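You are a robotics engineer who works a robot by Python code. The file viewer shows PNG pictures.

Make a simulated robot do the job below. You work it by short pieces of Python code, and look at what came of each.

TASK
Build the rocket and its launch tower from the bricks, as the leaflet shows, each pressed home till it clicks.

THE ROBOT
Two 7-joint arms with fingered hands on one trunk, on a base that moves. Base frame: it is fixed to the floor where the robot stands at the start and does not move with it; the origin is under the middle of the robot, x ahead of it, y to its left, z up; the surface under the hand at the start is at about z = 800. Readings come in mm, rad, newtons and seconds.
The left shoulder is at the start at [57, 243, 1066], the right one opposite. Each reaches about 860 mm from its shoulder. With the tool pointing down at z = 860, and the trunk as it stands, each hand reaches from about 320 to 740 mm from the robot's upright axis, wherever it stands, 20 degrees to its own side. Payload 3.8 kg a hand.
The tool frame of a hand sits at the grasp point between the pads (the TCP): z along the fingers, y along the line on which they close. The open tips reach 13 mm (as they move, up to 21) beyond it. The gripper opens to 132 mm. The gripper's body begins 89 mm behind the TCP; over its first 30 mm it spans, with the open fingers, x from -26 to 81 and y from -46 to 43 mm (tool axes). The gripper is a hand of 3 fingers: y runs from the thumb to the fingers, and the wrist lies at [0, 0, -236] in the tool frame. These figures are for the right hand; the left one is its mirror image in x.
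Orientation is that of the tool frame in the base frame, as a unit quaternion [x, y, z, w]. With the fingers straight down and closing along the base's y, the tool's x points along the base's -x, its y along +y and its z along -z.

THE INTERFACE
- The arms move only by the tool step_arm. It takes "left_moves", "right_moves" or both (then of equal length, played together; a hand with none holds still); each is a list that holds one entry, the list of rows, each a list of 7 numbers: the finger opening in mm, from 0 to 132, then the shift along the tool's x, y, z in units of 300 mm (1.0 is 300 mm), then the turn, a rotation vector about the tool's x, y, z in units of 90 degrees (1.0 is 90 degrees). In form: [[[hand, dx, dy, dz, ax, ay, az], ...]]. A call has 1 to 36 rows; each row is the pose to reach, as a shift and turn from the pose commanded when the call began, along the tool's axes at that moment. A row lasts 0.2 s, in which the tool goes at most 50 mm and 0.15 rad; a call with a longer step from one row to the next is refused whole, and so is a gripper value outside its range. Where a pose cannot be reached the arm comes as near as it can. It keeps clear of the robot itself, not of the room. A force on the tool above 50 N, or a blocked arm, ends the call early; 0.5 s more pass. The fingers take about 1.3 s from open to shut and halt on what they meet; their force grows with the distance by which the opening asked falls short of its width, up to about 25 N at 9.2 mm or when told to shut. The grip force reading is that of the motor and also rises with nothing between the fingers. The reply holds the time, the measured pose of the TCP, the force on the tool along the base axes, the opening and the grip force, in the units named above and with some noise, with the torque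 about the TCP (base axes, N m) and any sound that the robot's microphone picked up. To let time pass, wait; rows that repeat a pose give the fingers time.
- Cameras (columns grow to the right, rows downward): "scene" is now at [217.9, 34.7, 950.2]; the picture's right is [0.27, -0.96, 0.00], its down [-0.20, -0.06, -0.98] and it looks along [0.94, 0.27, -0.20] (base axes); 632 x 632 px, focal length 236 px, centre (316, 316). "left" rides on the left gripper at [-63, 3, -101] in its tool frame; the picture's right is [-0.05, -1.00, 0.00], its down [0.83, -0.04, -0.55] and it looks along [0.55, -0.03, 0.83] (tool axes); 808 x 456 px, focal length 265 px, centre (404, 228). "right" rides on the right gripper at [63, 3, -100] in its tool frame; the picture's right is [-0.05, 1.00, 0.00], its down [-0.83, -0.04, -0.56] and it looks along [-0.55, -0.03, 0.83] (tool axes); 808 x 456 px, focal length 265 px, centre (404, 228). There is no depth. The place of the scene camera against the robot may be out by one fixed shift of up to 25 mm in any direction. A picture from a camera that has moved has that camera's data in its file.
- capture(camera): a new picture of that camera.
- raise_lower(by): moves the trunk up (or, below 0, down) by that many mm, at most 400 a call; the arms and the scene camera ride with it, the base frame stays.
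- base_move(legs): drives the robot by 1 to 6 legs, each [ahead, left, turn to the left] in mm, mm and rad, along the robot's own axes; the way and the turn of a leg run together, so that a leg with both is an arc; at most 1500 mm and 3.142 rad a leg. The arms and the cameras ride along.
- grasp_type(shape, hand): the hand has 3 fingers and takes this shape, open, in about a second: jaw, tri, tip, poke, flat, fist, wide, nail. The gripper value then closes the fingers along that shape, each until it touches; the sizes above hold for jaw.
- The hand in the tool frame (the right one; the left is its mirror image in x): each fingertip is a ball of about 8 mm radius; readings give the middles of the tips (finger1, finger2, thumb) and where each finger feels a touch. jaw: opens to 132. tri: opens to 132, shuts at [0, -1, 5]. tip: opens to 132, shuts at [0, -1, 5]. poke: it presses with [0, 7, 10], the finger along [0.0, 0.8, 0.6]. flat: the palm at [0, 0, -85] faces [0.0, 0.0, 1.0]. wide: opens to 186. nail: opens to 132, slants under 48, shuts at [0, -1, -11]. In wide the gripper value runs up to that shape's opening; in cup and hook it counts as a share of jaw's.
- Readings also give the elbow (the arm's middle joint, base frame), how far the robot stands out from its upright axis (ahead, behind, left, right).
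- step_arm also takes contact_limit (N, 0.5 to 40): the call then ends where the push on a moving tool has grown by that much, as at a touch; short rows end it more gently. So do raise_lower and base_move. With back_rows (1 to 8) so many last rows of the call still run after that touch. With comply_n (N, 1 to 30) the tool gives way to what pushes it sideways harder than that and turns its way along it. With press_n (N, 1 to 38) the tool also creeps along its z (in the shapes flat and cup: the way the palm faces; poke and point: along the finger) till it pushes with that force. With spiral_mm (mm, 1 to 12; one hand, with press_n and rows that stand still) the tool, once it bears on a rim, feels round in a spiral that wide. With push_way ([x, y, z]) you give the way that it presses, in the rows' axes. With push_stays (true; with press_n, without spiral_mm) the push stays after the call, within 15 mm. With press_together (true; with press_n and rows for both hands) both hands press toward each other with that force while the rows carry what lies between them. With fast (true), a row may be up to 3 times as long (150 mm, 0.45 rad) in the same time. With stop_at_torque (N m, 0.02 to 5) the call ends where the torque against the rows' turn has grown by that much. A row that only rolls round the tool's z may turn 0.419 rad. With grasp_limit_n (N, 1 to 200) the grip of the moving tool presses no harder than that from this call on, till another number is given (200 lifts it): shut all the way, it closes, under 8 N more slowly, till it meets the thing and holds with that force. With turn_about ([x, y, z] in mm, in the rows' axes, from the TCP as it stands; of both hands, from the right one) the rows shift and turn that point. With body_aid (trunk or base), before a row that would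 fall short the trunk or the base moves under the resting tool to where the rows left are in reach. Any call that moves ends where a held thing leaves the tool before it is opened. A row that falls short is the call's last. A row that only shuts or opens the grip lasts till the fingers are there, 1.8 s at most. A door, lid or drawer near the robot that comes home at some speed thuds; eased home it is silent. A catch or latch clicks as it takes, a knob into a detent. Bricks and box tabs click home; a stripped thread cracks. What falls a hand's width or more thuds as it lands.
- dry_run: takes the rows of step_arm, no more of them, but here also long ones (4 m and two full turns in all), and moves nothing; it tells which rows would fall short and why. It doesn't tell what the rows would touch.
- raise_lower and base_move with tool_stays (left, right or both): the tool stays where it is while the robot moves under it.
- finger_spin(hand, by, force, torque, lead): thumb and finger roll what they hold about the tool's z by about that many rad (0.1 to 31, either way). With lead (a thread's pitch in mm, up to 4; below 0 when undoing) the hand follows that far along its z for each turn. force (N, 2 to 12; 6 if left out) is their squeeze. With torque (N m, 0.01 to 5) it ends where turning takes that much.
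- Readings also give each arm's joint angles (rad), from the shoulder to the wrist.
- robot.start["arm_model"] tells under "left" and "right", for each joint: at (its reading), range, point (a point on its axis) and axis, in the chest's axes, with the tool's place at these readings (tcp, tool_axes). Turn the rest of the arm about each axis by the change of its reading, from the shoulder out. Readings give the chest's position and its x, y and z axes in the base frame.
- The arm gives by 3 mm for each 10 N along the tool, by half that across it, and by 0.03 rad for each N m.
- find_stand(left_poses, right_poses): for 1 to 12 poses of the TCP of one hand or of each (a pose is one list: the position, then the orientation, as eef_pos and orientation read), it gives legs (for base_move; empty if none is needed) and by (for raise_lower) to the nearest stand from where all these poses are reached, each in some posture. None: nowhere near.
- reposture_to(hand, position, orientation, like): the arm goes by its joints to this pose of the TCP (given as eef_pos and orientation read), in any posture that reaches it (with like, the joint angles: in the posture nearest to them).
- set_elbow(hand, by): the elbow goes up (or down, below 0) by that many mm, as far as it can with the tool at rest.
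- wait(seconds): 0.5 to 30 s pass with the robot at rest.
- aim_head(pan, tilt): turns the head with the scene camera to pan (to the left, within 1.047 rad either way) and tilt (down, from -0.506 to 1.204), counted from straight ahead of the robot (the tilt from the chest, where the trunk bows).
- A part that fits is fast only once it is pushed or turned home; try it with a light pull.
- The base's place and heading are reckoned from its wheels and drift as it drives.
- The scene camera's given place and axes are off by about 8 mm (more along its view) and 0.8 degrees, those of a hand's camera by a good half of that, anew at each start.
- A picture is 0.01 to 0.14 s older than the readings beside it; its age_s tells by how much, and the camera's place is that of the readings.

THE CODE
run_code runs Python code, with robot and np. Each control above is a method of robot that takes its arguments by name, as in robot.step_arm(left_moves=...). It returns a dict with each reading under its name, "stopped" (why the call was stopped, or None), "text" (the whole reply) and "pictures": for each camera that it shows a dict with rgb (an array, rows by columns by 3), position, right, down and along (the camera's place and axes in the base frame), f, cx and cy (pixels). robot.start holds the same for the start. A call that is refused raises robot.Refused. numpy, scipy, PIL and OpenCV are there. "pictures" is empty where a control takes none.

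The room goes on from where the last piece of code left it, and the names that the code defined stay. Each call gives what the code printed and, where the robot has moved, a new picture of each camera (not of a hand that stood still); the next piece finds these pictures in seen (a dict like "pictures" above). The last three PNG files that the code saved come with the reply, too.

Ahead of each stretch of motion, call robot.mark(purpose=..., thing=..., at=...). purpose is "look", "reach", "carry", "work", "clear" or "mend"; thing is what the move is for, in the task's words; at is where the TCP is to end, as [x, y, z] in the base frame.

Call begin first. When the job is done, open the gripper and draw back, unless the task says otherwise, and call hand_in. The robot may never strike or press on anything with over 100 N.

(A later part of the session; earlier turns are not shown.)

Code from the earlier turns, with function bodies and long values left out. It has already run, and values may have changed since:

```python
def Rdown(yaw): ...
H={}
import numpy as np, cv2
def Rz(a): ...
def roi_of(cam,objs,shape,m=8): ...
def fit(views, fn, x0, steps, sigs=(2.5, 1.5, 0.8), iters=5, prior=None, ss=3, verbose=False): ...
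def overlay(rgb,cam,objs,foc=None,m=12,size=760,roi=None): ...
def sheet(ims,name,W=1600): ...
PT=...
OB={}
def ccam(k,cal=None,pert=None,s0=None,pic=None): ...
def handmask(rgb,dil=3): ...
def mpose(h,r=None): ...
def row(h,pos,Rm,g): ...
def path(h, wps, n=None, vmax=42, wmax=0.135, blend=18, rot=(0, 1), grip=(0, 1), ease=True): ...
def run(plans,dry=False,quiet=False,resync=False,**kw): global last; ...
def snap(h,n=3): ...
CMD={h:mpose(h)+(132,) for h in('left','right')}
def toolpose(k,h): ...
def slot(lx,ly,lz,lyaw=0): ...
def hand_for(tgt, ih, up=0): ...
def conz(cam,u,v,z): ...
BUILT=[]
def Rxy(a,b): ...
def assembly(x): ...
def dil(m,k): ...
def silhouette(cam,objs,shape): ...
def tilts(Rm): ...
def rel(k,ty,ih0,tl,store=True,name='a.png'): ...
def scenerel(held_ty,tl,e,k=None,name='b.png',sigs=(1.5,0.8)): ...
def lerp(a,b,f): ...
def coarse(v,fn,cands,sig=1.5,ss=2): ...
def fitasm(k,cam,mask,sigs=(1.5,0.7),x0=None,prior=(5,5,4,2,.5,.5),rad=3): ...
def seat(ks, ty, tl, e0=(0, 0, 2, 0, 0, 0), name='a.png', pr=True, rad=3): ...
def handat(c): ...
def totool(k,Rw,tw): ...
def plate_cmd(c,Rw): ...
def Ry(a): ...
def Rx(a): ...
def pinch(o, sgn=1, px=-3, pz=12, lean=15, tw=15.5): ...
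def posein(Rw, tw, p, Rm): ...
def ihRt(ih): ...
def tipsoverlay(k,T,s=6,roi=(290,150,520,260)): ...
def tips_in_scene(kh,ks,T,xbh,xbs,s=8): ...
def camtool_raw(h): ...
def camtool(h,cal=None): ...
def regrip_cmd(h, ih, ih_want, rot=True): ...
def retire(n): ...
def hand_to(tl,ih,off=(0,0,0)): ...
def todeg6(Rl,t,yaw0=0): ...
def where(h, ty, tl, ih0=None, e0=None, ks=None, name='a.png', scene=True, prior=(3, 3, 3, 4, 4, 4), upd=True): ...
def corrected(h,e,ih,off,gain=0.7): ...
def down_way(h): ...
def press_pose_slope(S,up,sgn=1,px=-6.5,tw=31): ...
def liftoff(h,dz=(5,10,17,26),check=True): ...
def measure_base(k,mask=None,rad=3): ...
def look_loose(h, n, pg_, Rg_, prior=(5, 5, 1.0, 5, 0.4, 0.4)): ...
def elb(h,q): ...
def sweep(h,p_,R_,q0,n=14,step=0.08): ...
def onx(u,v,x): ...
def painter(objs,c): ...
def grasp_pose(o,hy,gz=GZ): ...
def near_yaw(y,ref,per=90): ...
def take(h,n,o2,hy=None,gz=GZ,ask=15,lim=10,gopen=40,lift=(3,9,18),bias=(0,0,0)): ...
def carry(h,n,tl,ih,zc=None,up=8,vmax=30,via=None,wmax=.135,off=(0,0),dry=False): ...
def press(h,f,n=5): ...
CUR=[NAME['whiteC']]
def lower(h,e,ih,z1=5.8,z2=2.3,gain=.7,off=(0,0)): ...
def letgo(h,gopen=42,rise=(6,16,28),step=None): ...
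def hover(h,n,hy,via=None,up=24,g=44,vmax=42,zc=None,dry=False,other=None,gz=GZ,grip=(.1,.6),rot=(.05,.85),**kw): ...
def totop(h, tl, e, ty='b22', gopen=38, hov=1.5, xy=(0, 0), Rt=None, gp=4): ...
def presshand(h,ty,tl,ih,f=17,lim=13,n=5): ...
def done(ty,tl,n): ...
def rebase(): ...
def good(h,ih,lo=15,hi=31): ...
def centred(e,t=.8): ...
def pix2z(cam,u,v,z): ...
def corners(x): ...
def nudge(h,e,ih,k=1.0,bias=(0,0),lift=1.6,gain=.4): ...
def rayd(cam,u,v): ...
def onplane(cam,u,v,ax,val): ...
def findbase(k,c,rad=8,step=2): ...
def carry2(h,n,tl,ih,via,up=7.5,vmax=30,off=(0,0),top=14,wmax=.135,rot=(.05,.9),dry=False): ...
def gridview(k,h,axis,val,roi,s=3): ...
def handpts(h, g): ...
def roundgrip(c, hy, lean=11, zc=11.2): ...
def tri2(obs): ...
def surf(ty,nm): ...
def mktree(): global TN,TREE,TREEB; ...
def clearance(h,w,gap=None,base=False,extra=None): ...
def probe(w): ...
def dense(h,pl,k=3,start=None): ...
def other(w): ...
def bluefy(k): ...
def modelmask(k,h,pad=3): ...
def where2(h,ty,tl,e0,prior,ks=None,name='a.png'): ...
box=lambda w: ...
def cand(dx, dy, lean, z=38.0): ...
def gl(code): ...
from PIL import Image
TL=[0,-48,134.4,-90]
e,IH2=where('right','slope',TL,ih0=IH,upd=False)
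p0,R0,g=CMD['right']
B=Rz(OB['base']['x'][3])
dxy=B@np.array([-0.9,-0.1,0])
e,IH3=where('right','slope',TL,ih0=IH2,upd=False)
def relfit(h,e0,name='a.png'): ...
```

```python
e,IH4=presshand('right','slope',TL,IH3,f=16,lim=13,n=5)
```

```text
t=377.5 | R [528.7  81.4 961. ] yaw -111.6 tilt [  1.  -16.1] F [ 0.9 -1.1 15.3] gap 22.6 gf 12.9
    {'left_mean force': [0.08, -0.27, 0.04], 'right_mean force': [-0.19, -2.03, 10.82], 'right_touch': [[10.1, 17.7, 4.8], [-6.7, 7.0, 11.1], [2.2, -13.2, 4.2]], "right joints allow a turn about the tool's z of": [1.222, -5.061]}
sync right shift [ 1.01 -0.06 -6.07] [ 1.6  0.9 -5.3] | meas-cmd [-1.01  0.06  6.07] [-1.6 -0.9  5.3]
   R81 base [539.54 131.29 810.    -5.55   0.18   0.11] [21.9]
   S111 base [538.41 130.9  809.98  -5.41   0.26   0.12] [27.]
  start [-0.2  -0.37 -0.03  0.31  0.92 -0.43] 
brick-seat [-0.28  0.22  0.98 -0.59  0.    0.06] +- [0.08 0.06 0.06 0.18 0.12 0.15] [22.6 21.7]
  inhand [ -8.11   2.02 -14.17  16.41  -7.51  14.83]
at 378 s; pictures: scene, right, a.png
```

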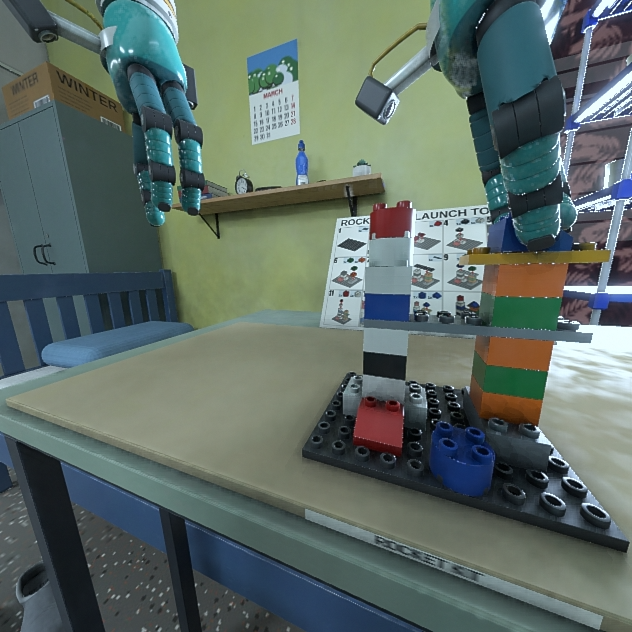

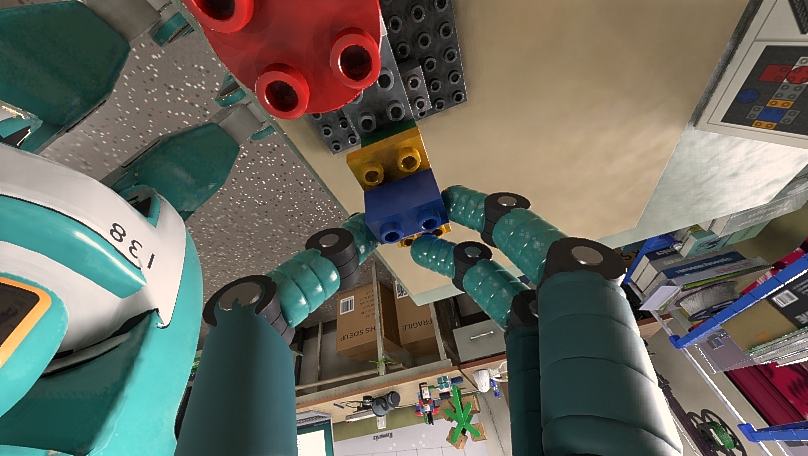

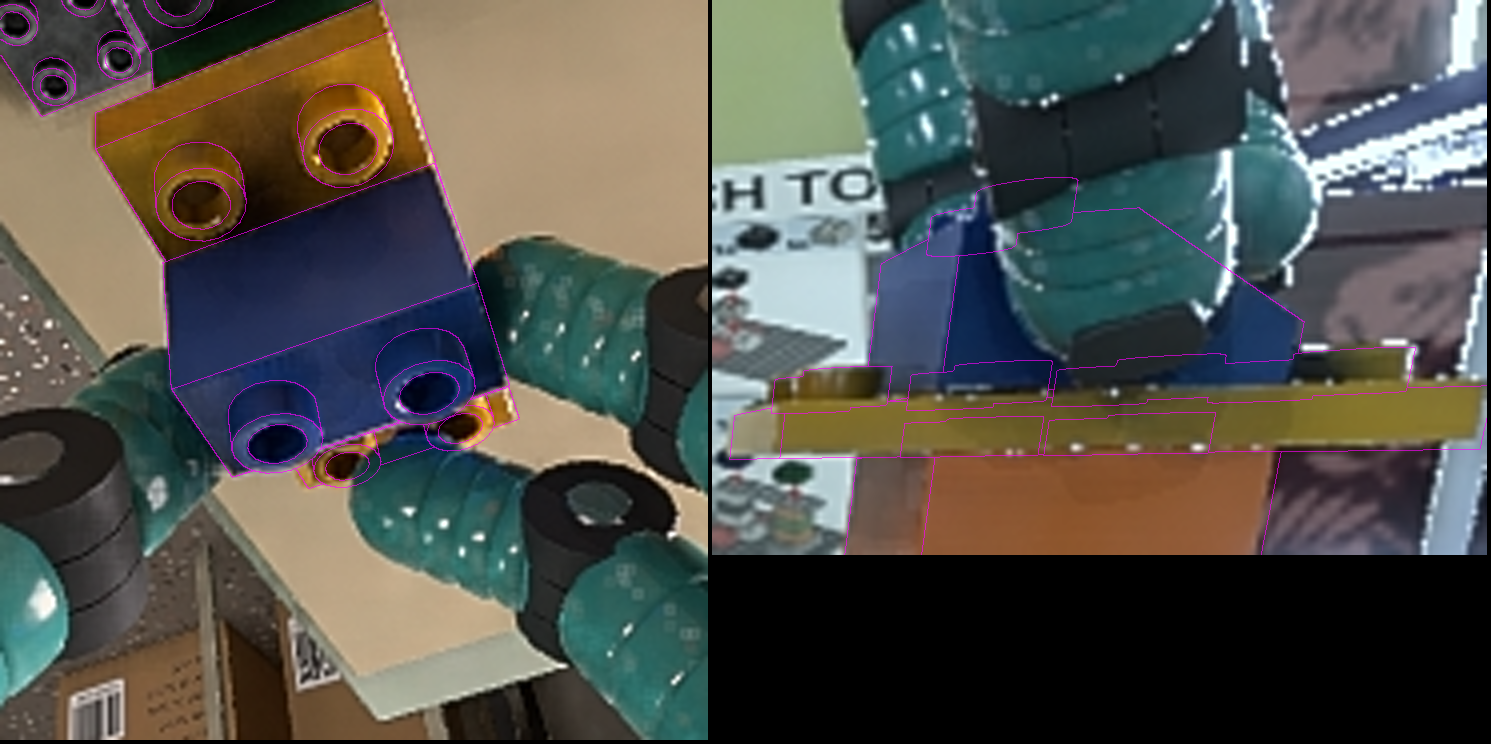

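```python
e,IH5=presshand('right','slope',TL,IH4,f=19,lim=15,n=5)
```

```text
t=378.7 | R [529.9  81.  960. ] yaw -111.6 tilt [  1.  -16.2] F [-1.5 -2.  19.3] gap 23.6 gf 15.0
    {'left_mean force': [-0.25, -0.05, 0.04], 'right_mean force': [-0.11, -2.03, 17.77], 'right_touch': [[9.9, 17.8, 5.3], [-6.8, 7.7, 10.6], [1.6, -12.5, 3.0]], "right joints allow a turn about the tool's z of": [1.222, -5.061], 'heard': 'click'}
sync right shift [-0.2   0.43 -7.34] [ 3.2  2.  -5.8] | meas-cmd [ 0.2  -0.43  7.34] [-3.2 -2.   5.8]
   R82 base [540.14 132.15 811.39  -5.61   0.22   0.29] [21.4]
   S112 base [538.28 130.97 809.91  -5.37   0.29   0.2 ] [27.2]
  start [-0.77 -0.39 -0.62 -1.25 -0.39  0.86] 
brick-seat [-1.13 -0.36 -0.26 -2.71 -0.93  1.51] +- [0.1  0.07 0.07 0.24 0.14 0.18] [23.6 21.5]
  inhand [ -7.42   1.45 -14.87  14.44  -8.82  13.54]
at 379 s; pictures: scene, a.png
```

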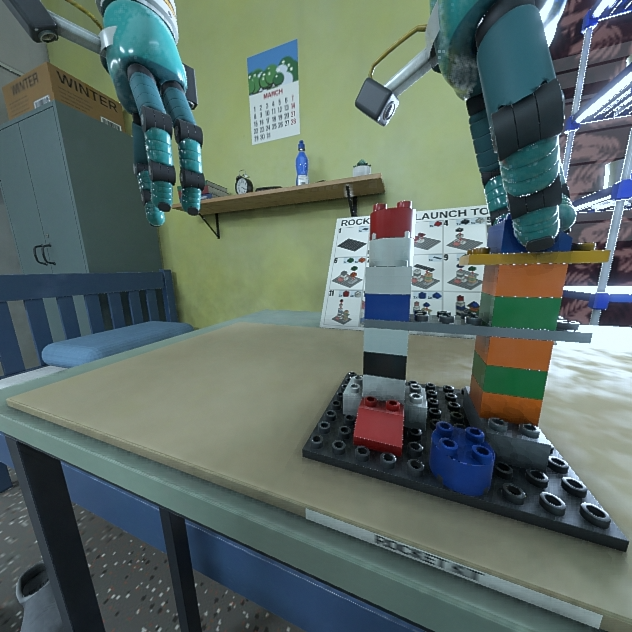

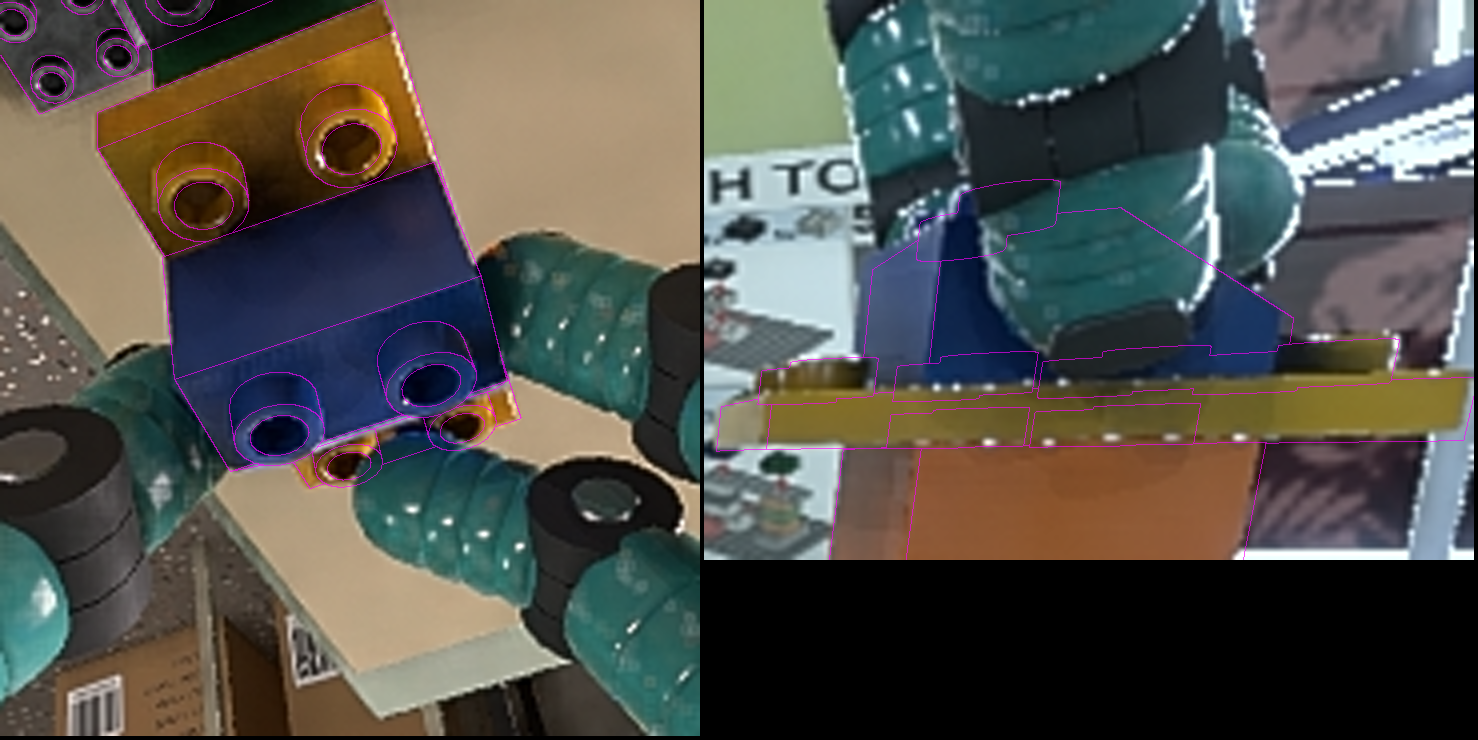

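```python
done('slope',TL,'blueslope');mktree()
pm,Rm=mpose('right');p0,R0,g=CMD['right'];ps=np.r_[p0[:2],pm[2]-0.5]
rows=[(ps,R0,32),(ps+[0,0,1],R0,48),(ps+[0,0,2.5],R0,56),(ps+[0,0,9],R0,58),(ps+[0,0,20],R0,58),(ps+[0,-3,34],R0,58)]
print([clearance('right',w)[:2] for w in rows])
robot.mark(purpose='clear',thing=CUR[0],at=rows[-1][0].tolist())
r=run({'right':rows})
```

```text
[(-1.4, 'blueslope'), (6.2, 'blueslope'), (10.0, 'blueslope'), (11.3, 'blueslope'), (15.1, 'blueslope'), (23.8, 'blueslope')]
t=381.1 | R [531.6  78.1 993.4] yaw -111.6 tilt [  0.9 -15.9] F [-0.2 -0.7  0.9] gap 57.9 gf 0.1
    {"right joints allow a turn about the tool's z of": [1.222, -5.061]}
at 381 s; pictures: scene, right
```

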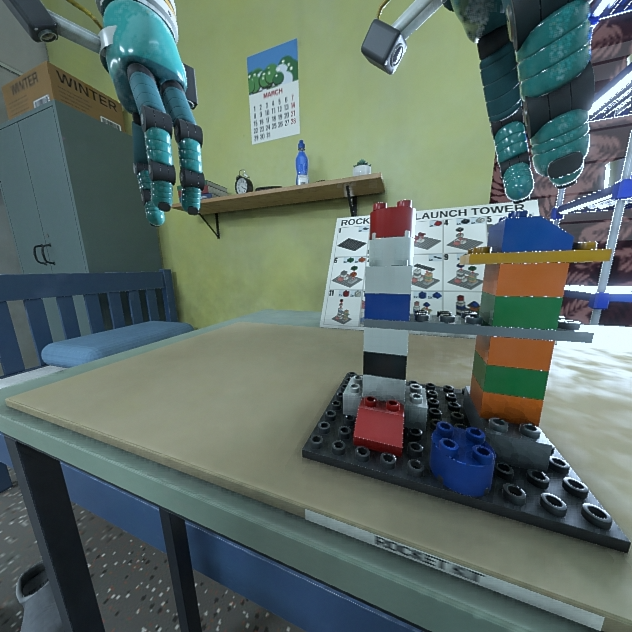

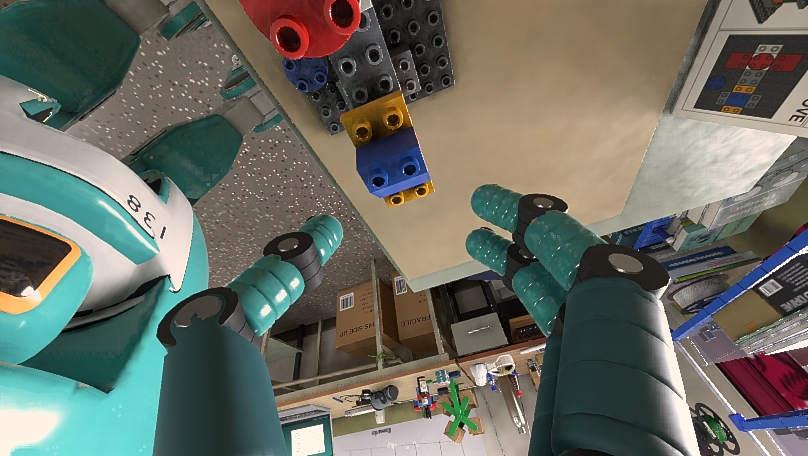

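```python
kr=snap('right',6)
pl=path('right',([np.array([540,40,1020.]),np.array([570,-110,1030.])],Rdown(-70),80),vmax=40,rot=(.15,1))
print([clearance('right',w)[0] for w in pl])
rr=robot.dry_run(right_moves=[[row('right',*w) for w in pl]]);print(rr['text'][:120])
if 'every row' in rr['text']:
    robot.mark(purpose='clear',thing='rocket and launch tower',at=pl[-1][0].tolist())
    r=run({'right':pl})
ks=snap('scene',10);xb=findbase(ks,[538.3,131,809.8,-5.4],2,2)
cam=ccam(ks);A=assembly(xb);roi=roi_of(cam,A,H[ks]['rgb'].shape,15)
sheet([overlay(H[ks]['rgb'],cam,A,roi=roi,size=1100)],'a.png')
Image.fromarray(H[ks]['rgb'].astype(np.uint8)).crop((295,185,632,555)).resize((1348,1480),Image.LANCZOS).save('b.png')
```

```text
[30.0, 49.0, 65.9, 82.6, 104.7, 122.6, 139.3, 153.1, 160.2]
every row is in reach
right fingertips at the last pose, as now bent (base frame): [[601.0, -86.0, 1025.0], [608.0, -109
t=383.3 | R [ 569.4 -111.8 1029.6] yaw -70.0 tilt [0.3 0.1] F [-0.2  0.7  0. ] gap 78.7 gf 0.0
    {"right joints allow a turn about the tool's z of": [2.269, -3.665]}
S113 [538.3 131.  809.8  -5.4   0.    0. ] [538.28 131.05 810.04  -5.4    0.29   0.21] [28.8]
at 383 s; pictures: scene, right, a.png, b.png
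```

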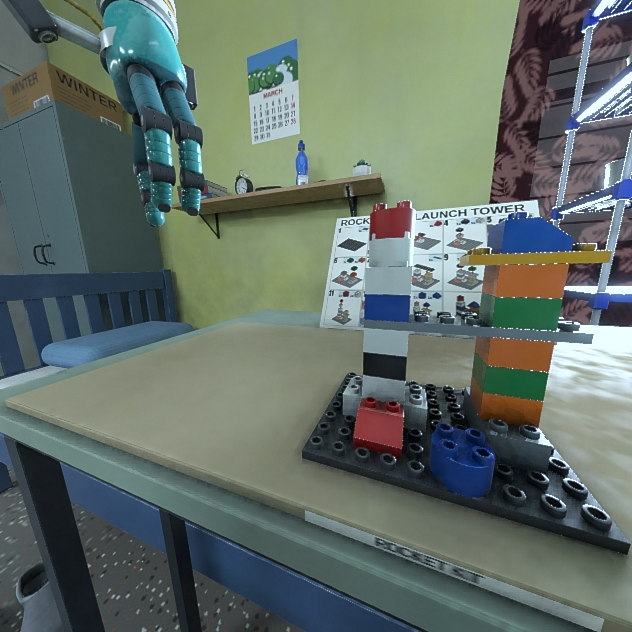

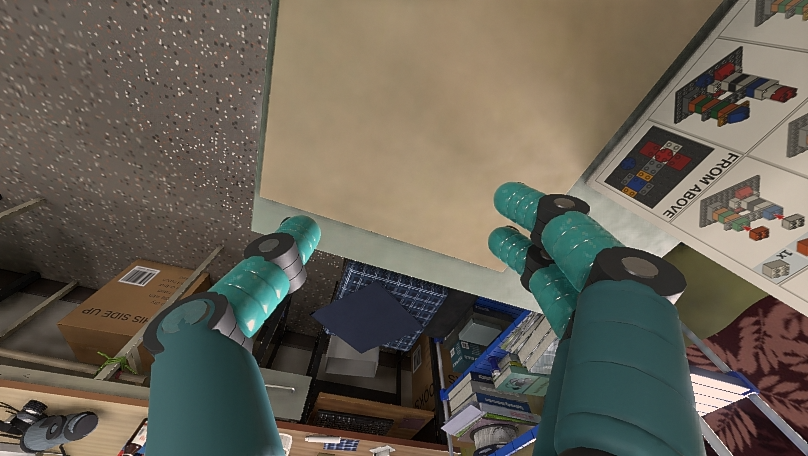

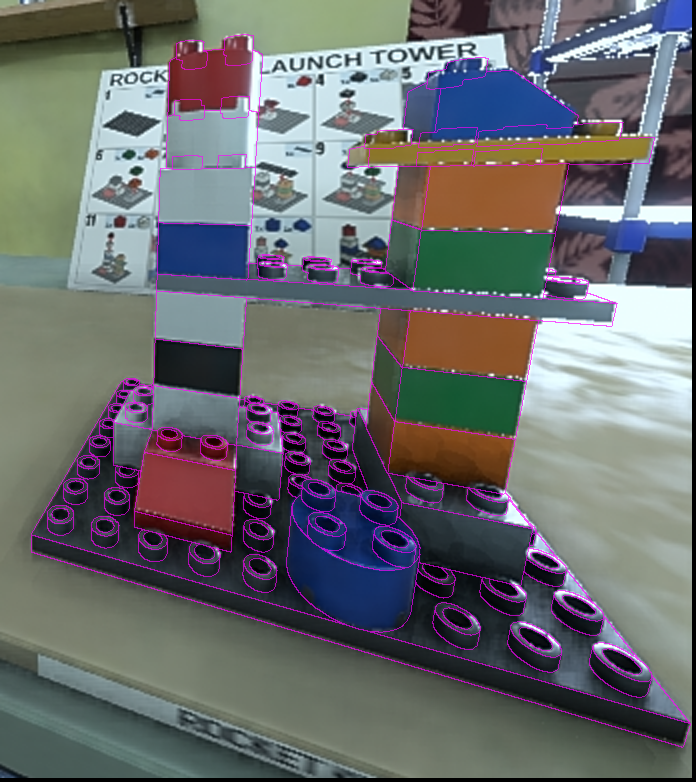

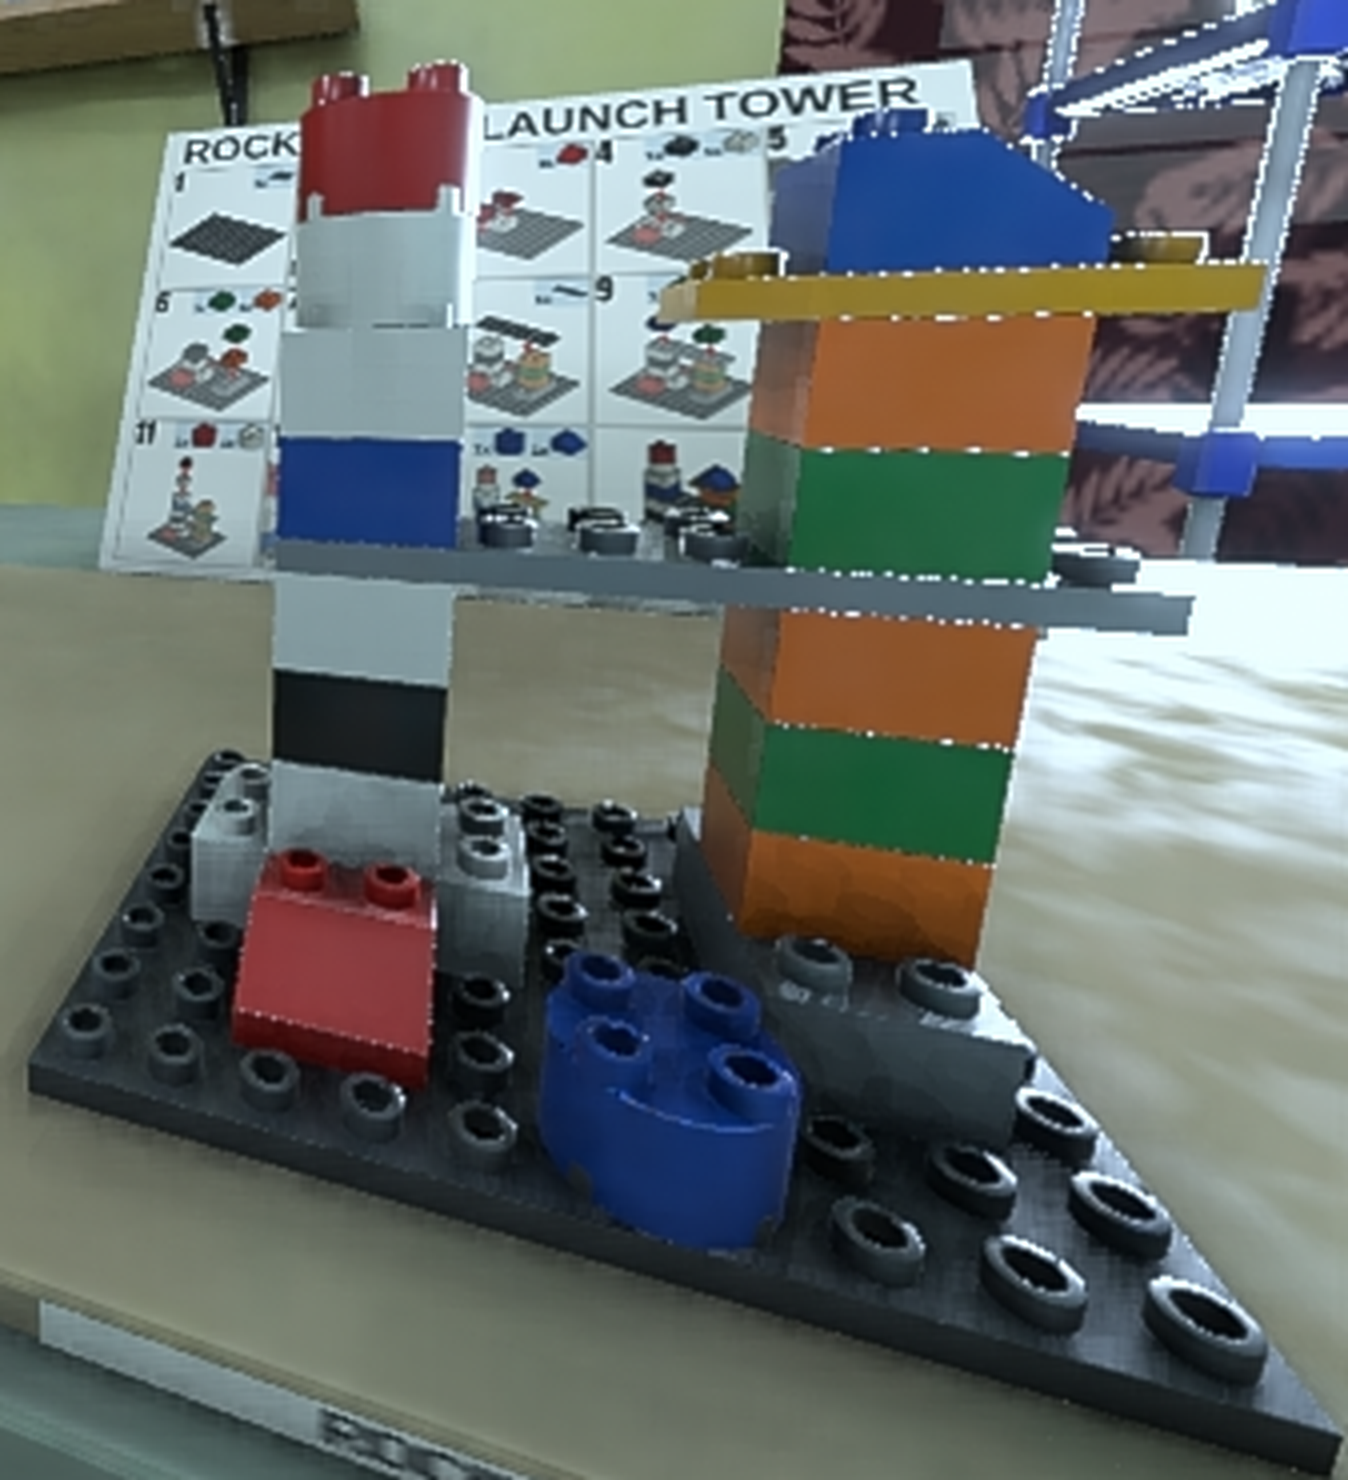

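```python
v=dict(rgb=H[ks]['rgb'],mask=dil(handmask(H[ks]['rgb']),3))
for i_,(ty,tl_,n_) in enumerate(BUILT):
    def fn(x,i_=i_):
        B_=list(A);P_,Rw_,tw_=B_[i_+1];B_[i_+1]=(P_,Rw_,tw_+[0,0,x[0]]);return [(cam,B_,[i_+1])]
    try:
        x,sd,rs,_=fit([v],fn,np.array([0.]),[.2],sigs=(1.0,.7),prior=[2],ss=4);print(n_,x.round(2),np.round(sd,2))
    except Exception as ex: print(n_,'hidden',ex)
k=snap('right',8);im=Image.fromarray(H[k]['rgb'].astype(np.uint8))
im.crop((590,10,808,250)).rotate(130,expand=True,resample=Image.BICUBIC).resize((1200,1200),Image.LANCZOS).save('b.png')
```

```text
white24 [0.02] [0.04]
red1 [0.46] [0.04]
red2 [0.] [2.]
whiteC [2.83] [0.11]
black [0.38] [0.06]
grey [-0.01] [0.04]
orC [3.22] [0.11]
green1 [1.17] [0.06]
orB [0.99] [0.1]
whiteA [0.22] [0.09]
long [0.08] [0.02]
green2 [0.83] [0.08]
blue [0.25] [0.09]
orA [0.82] [0.07]
whiteB [0.02] [0.04]
whiteround [-1.41] [0.03]
redround [-0.39] [0.07]
yellow [0.92] [0.05]
blueround [-0.14] [0.02]
blueslope [0.17] [0.05]
at 383 s; pictures: b.png
```

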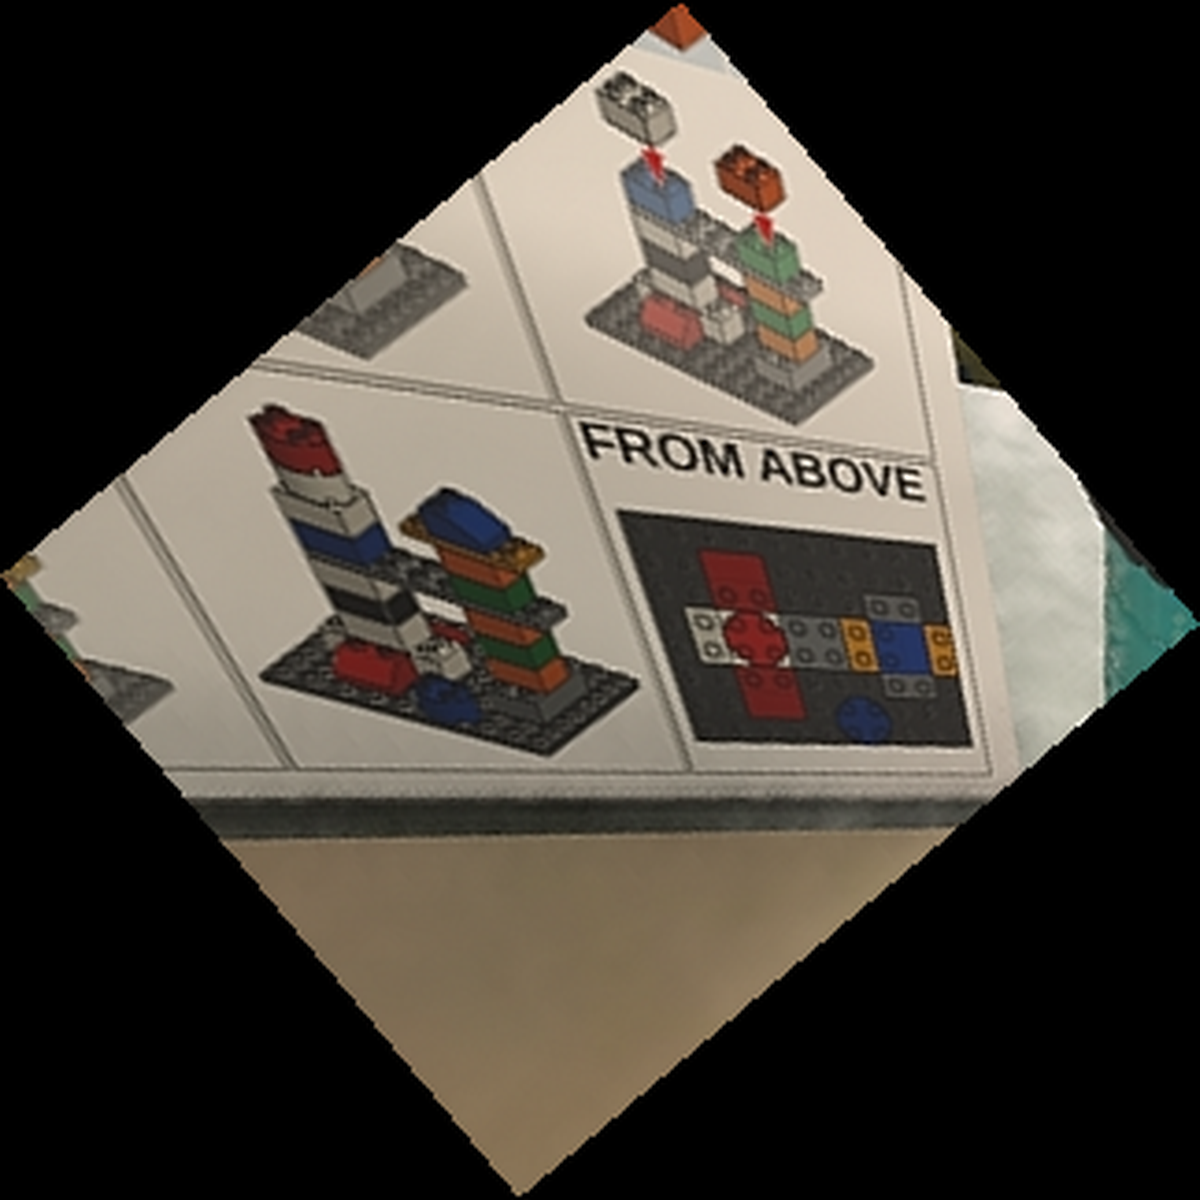

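Request:
hand_in()

```text
Handed in.
```

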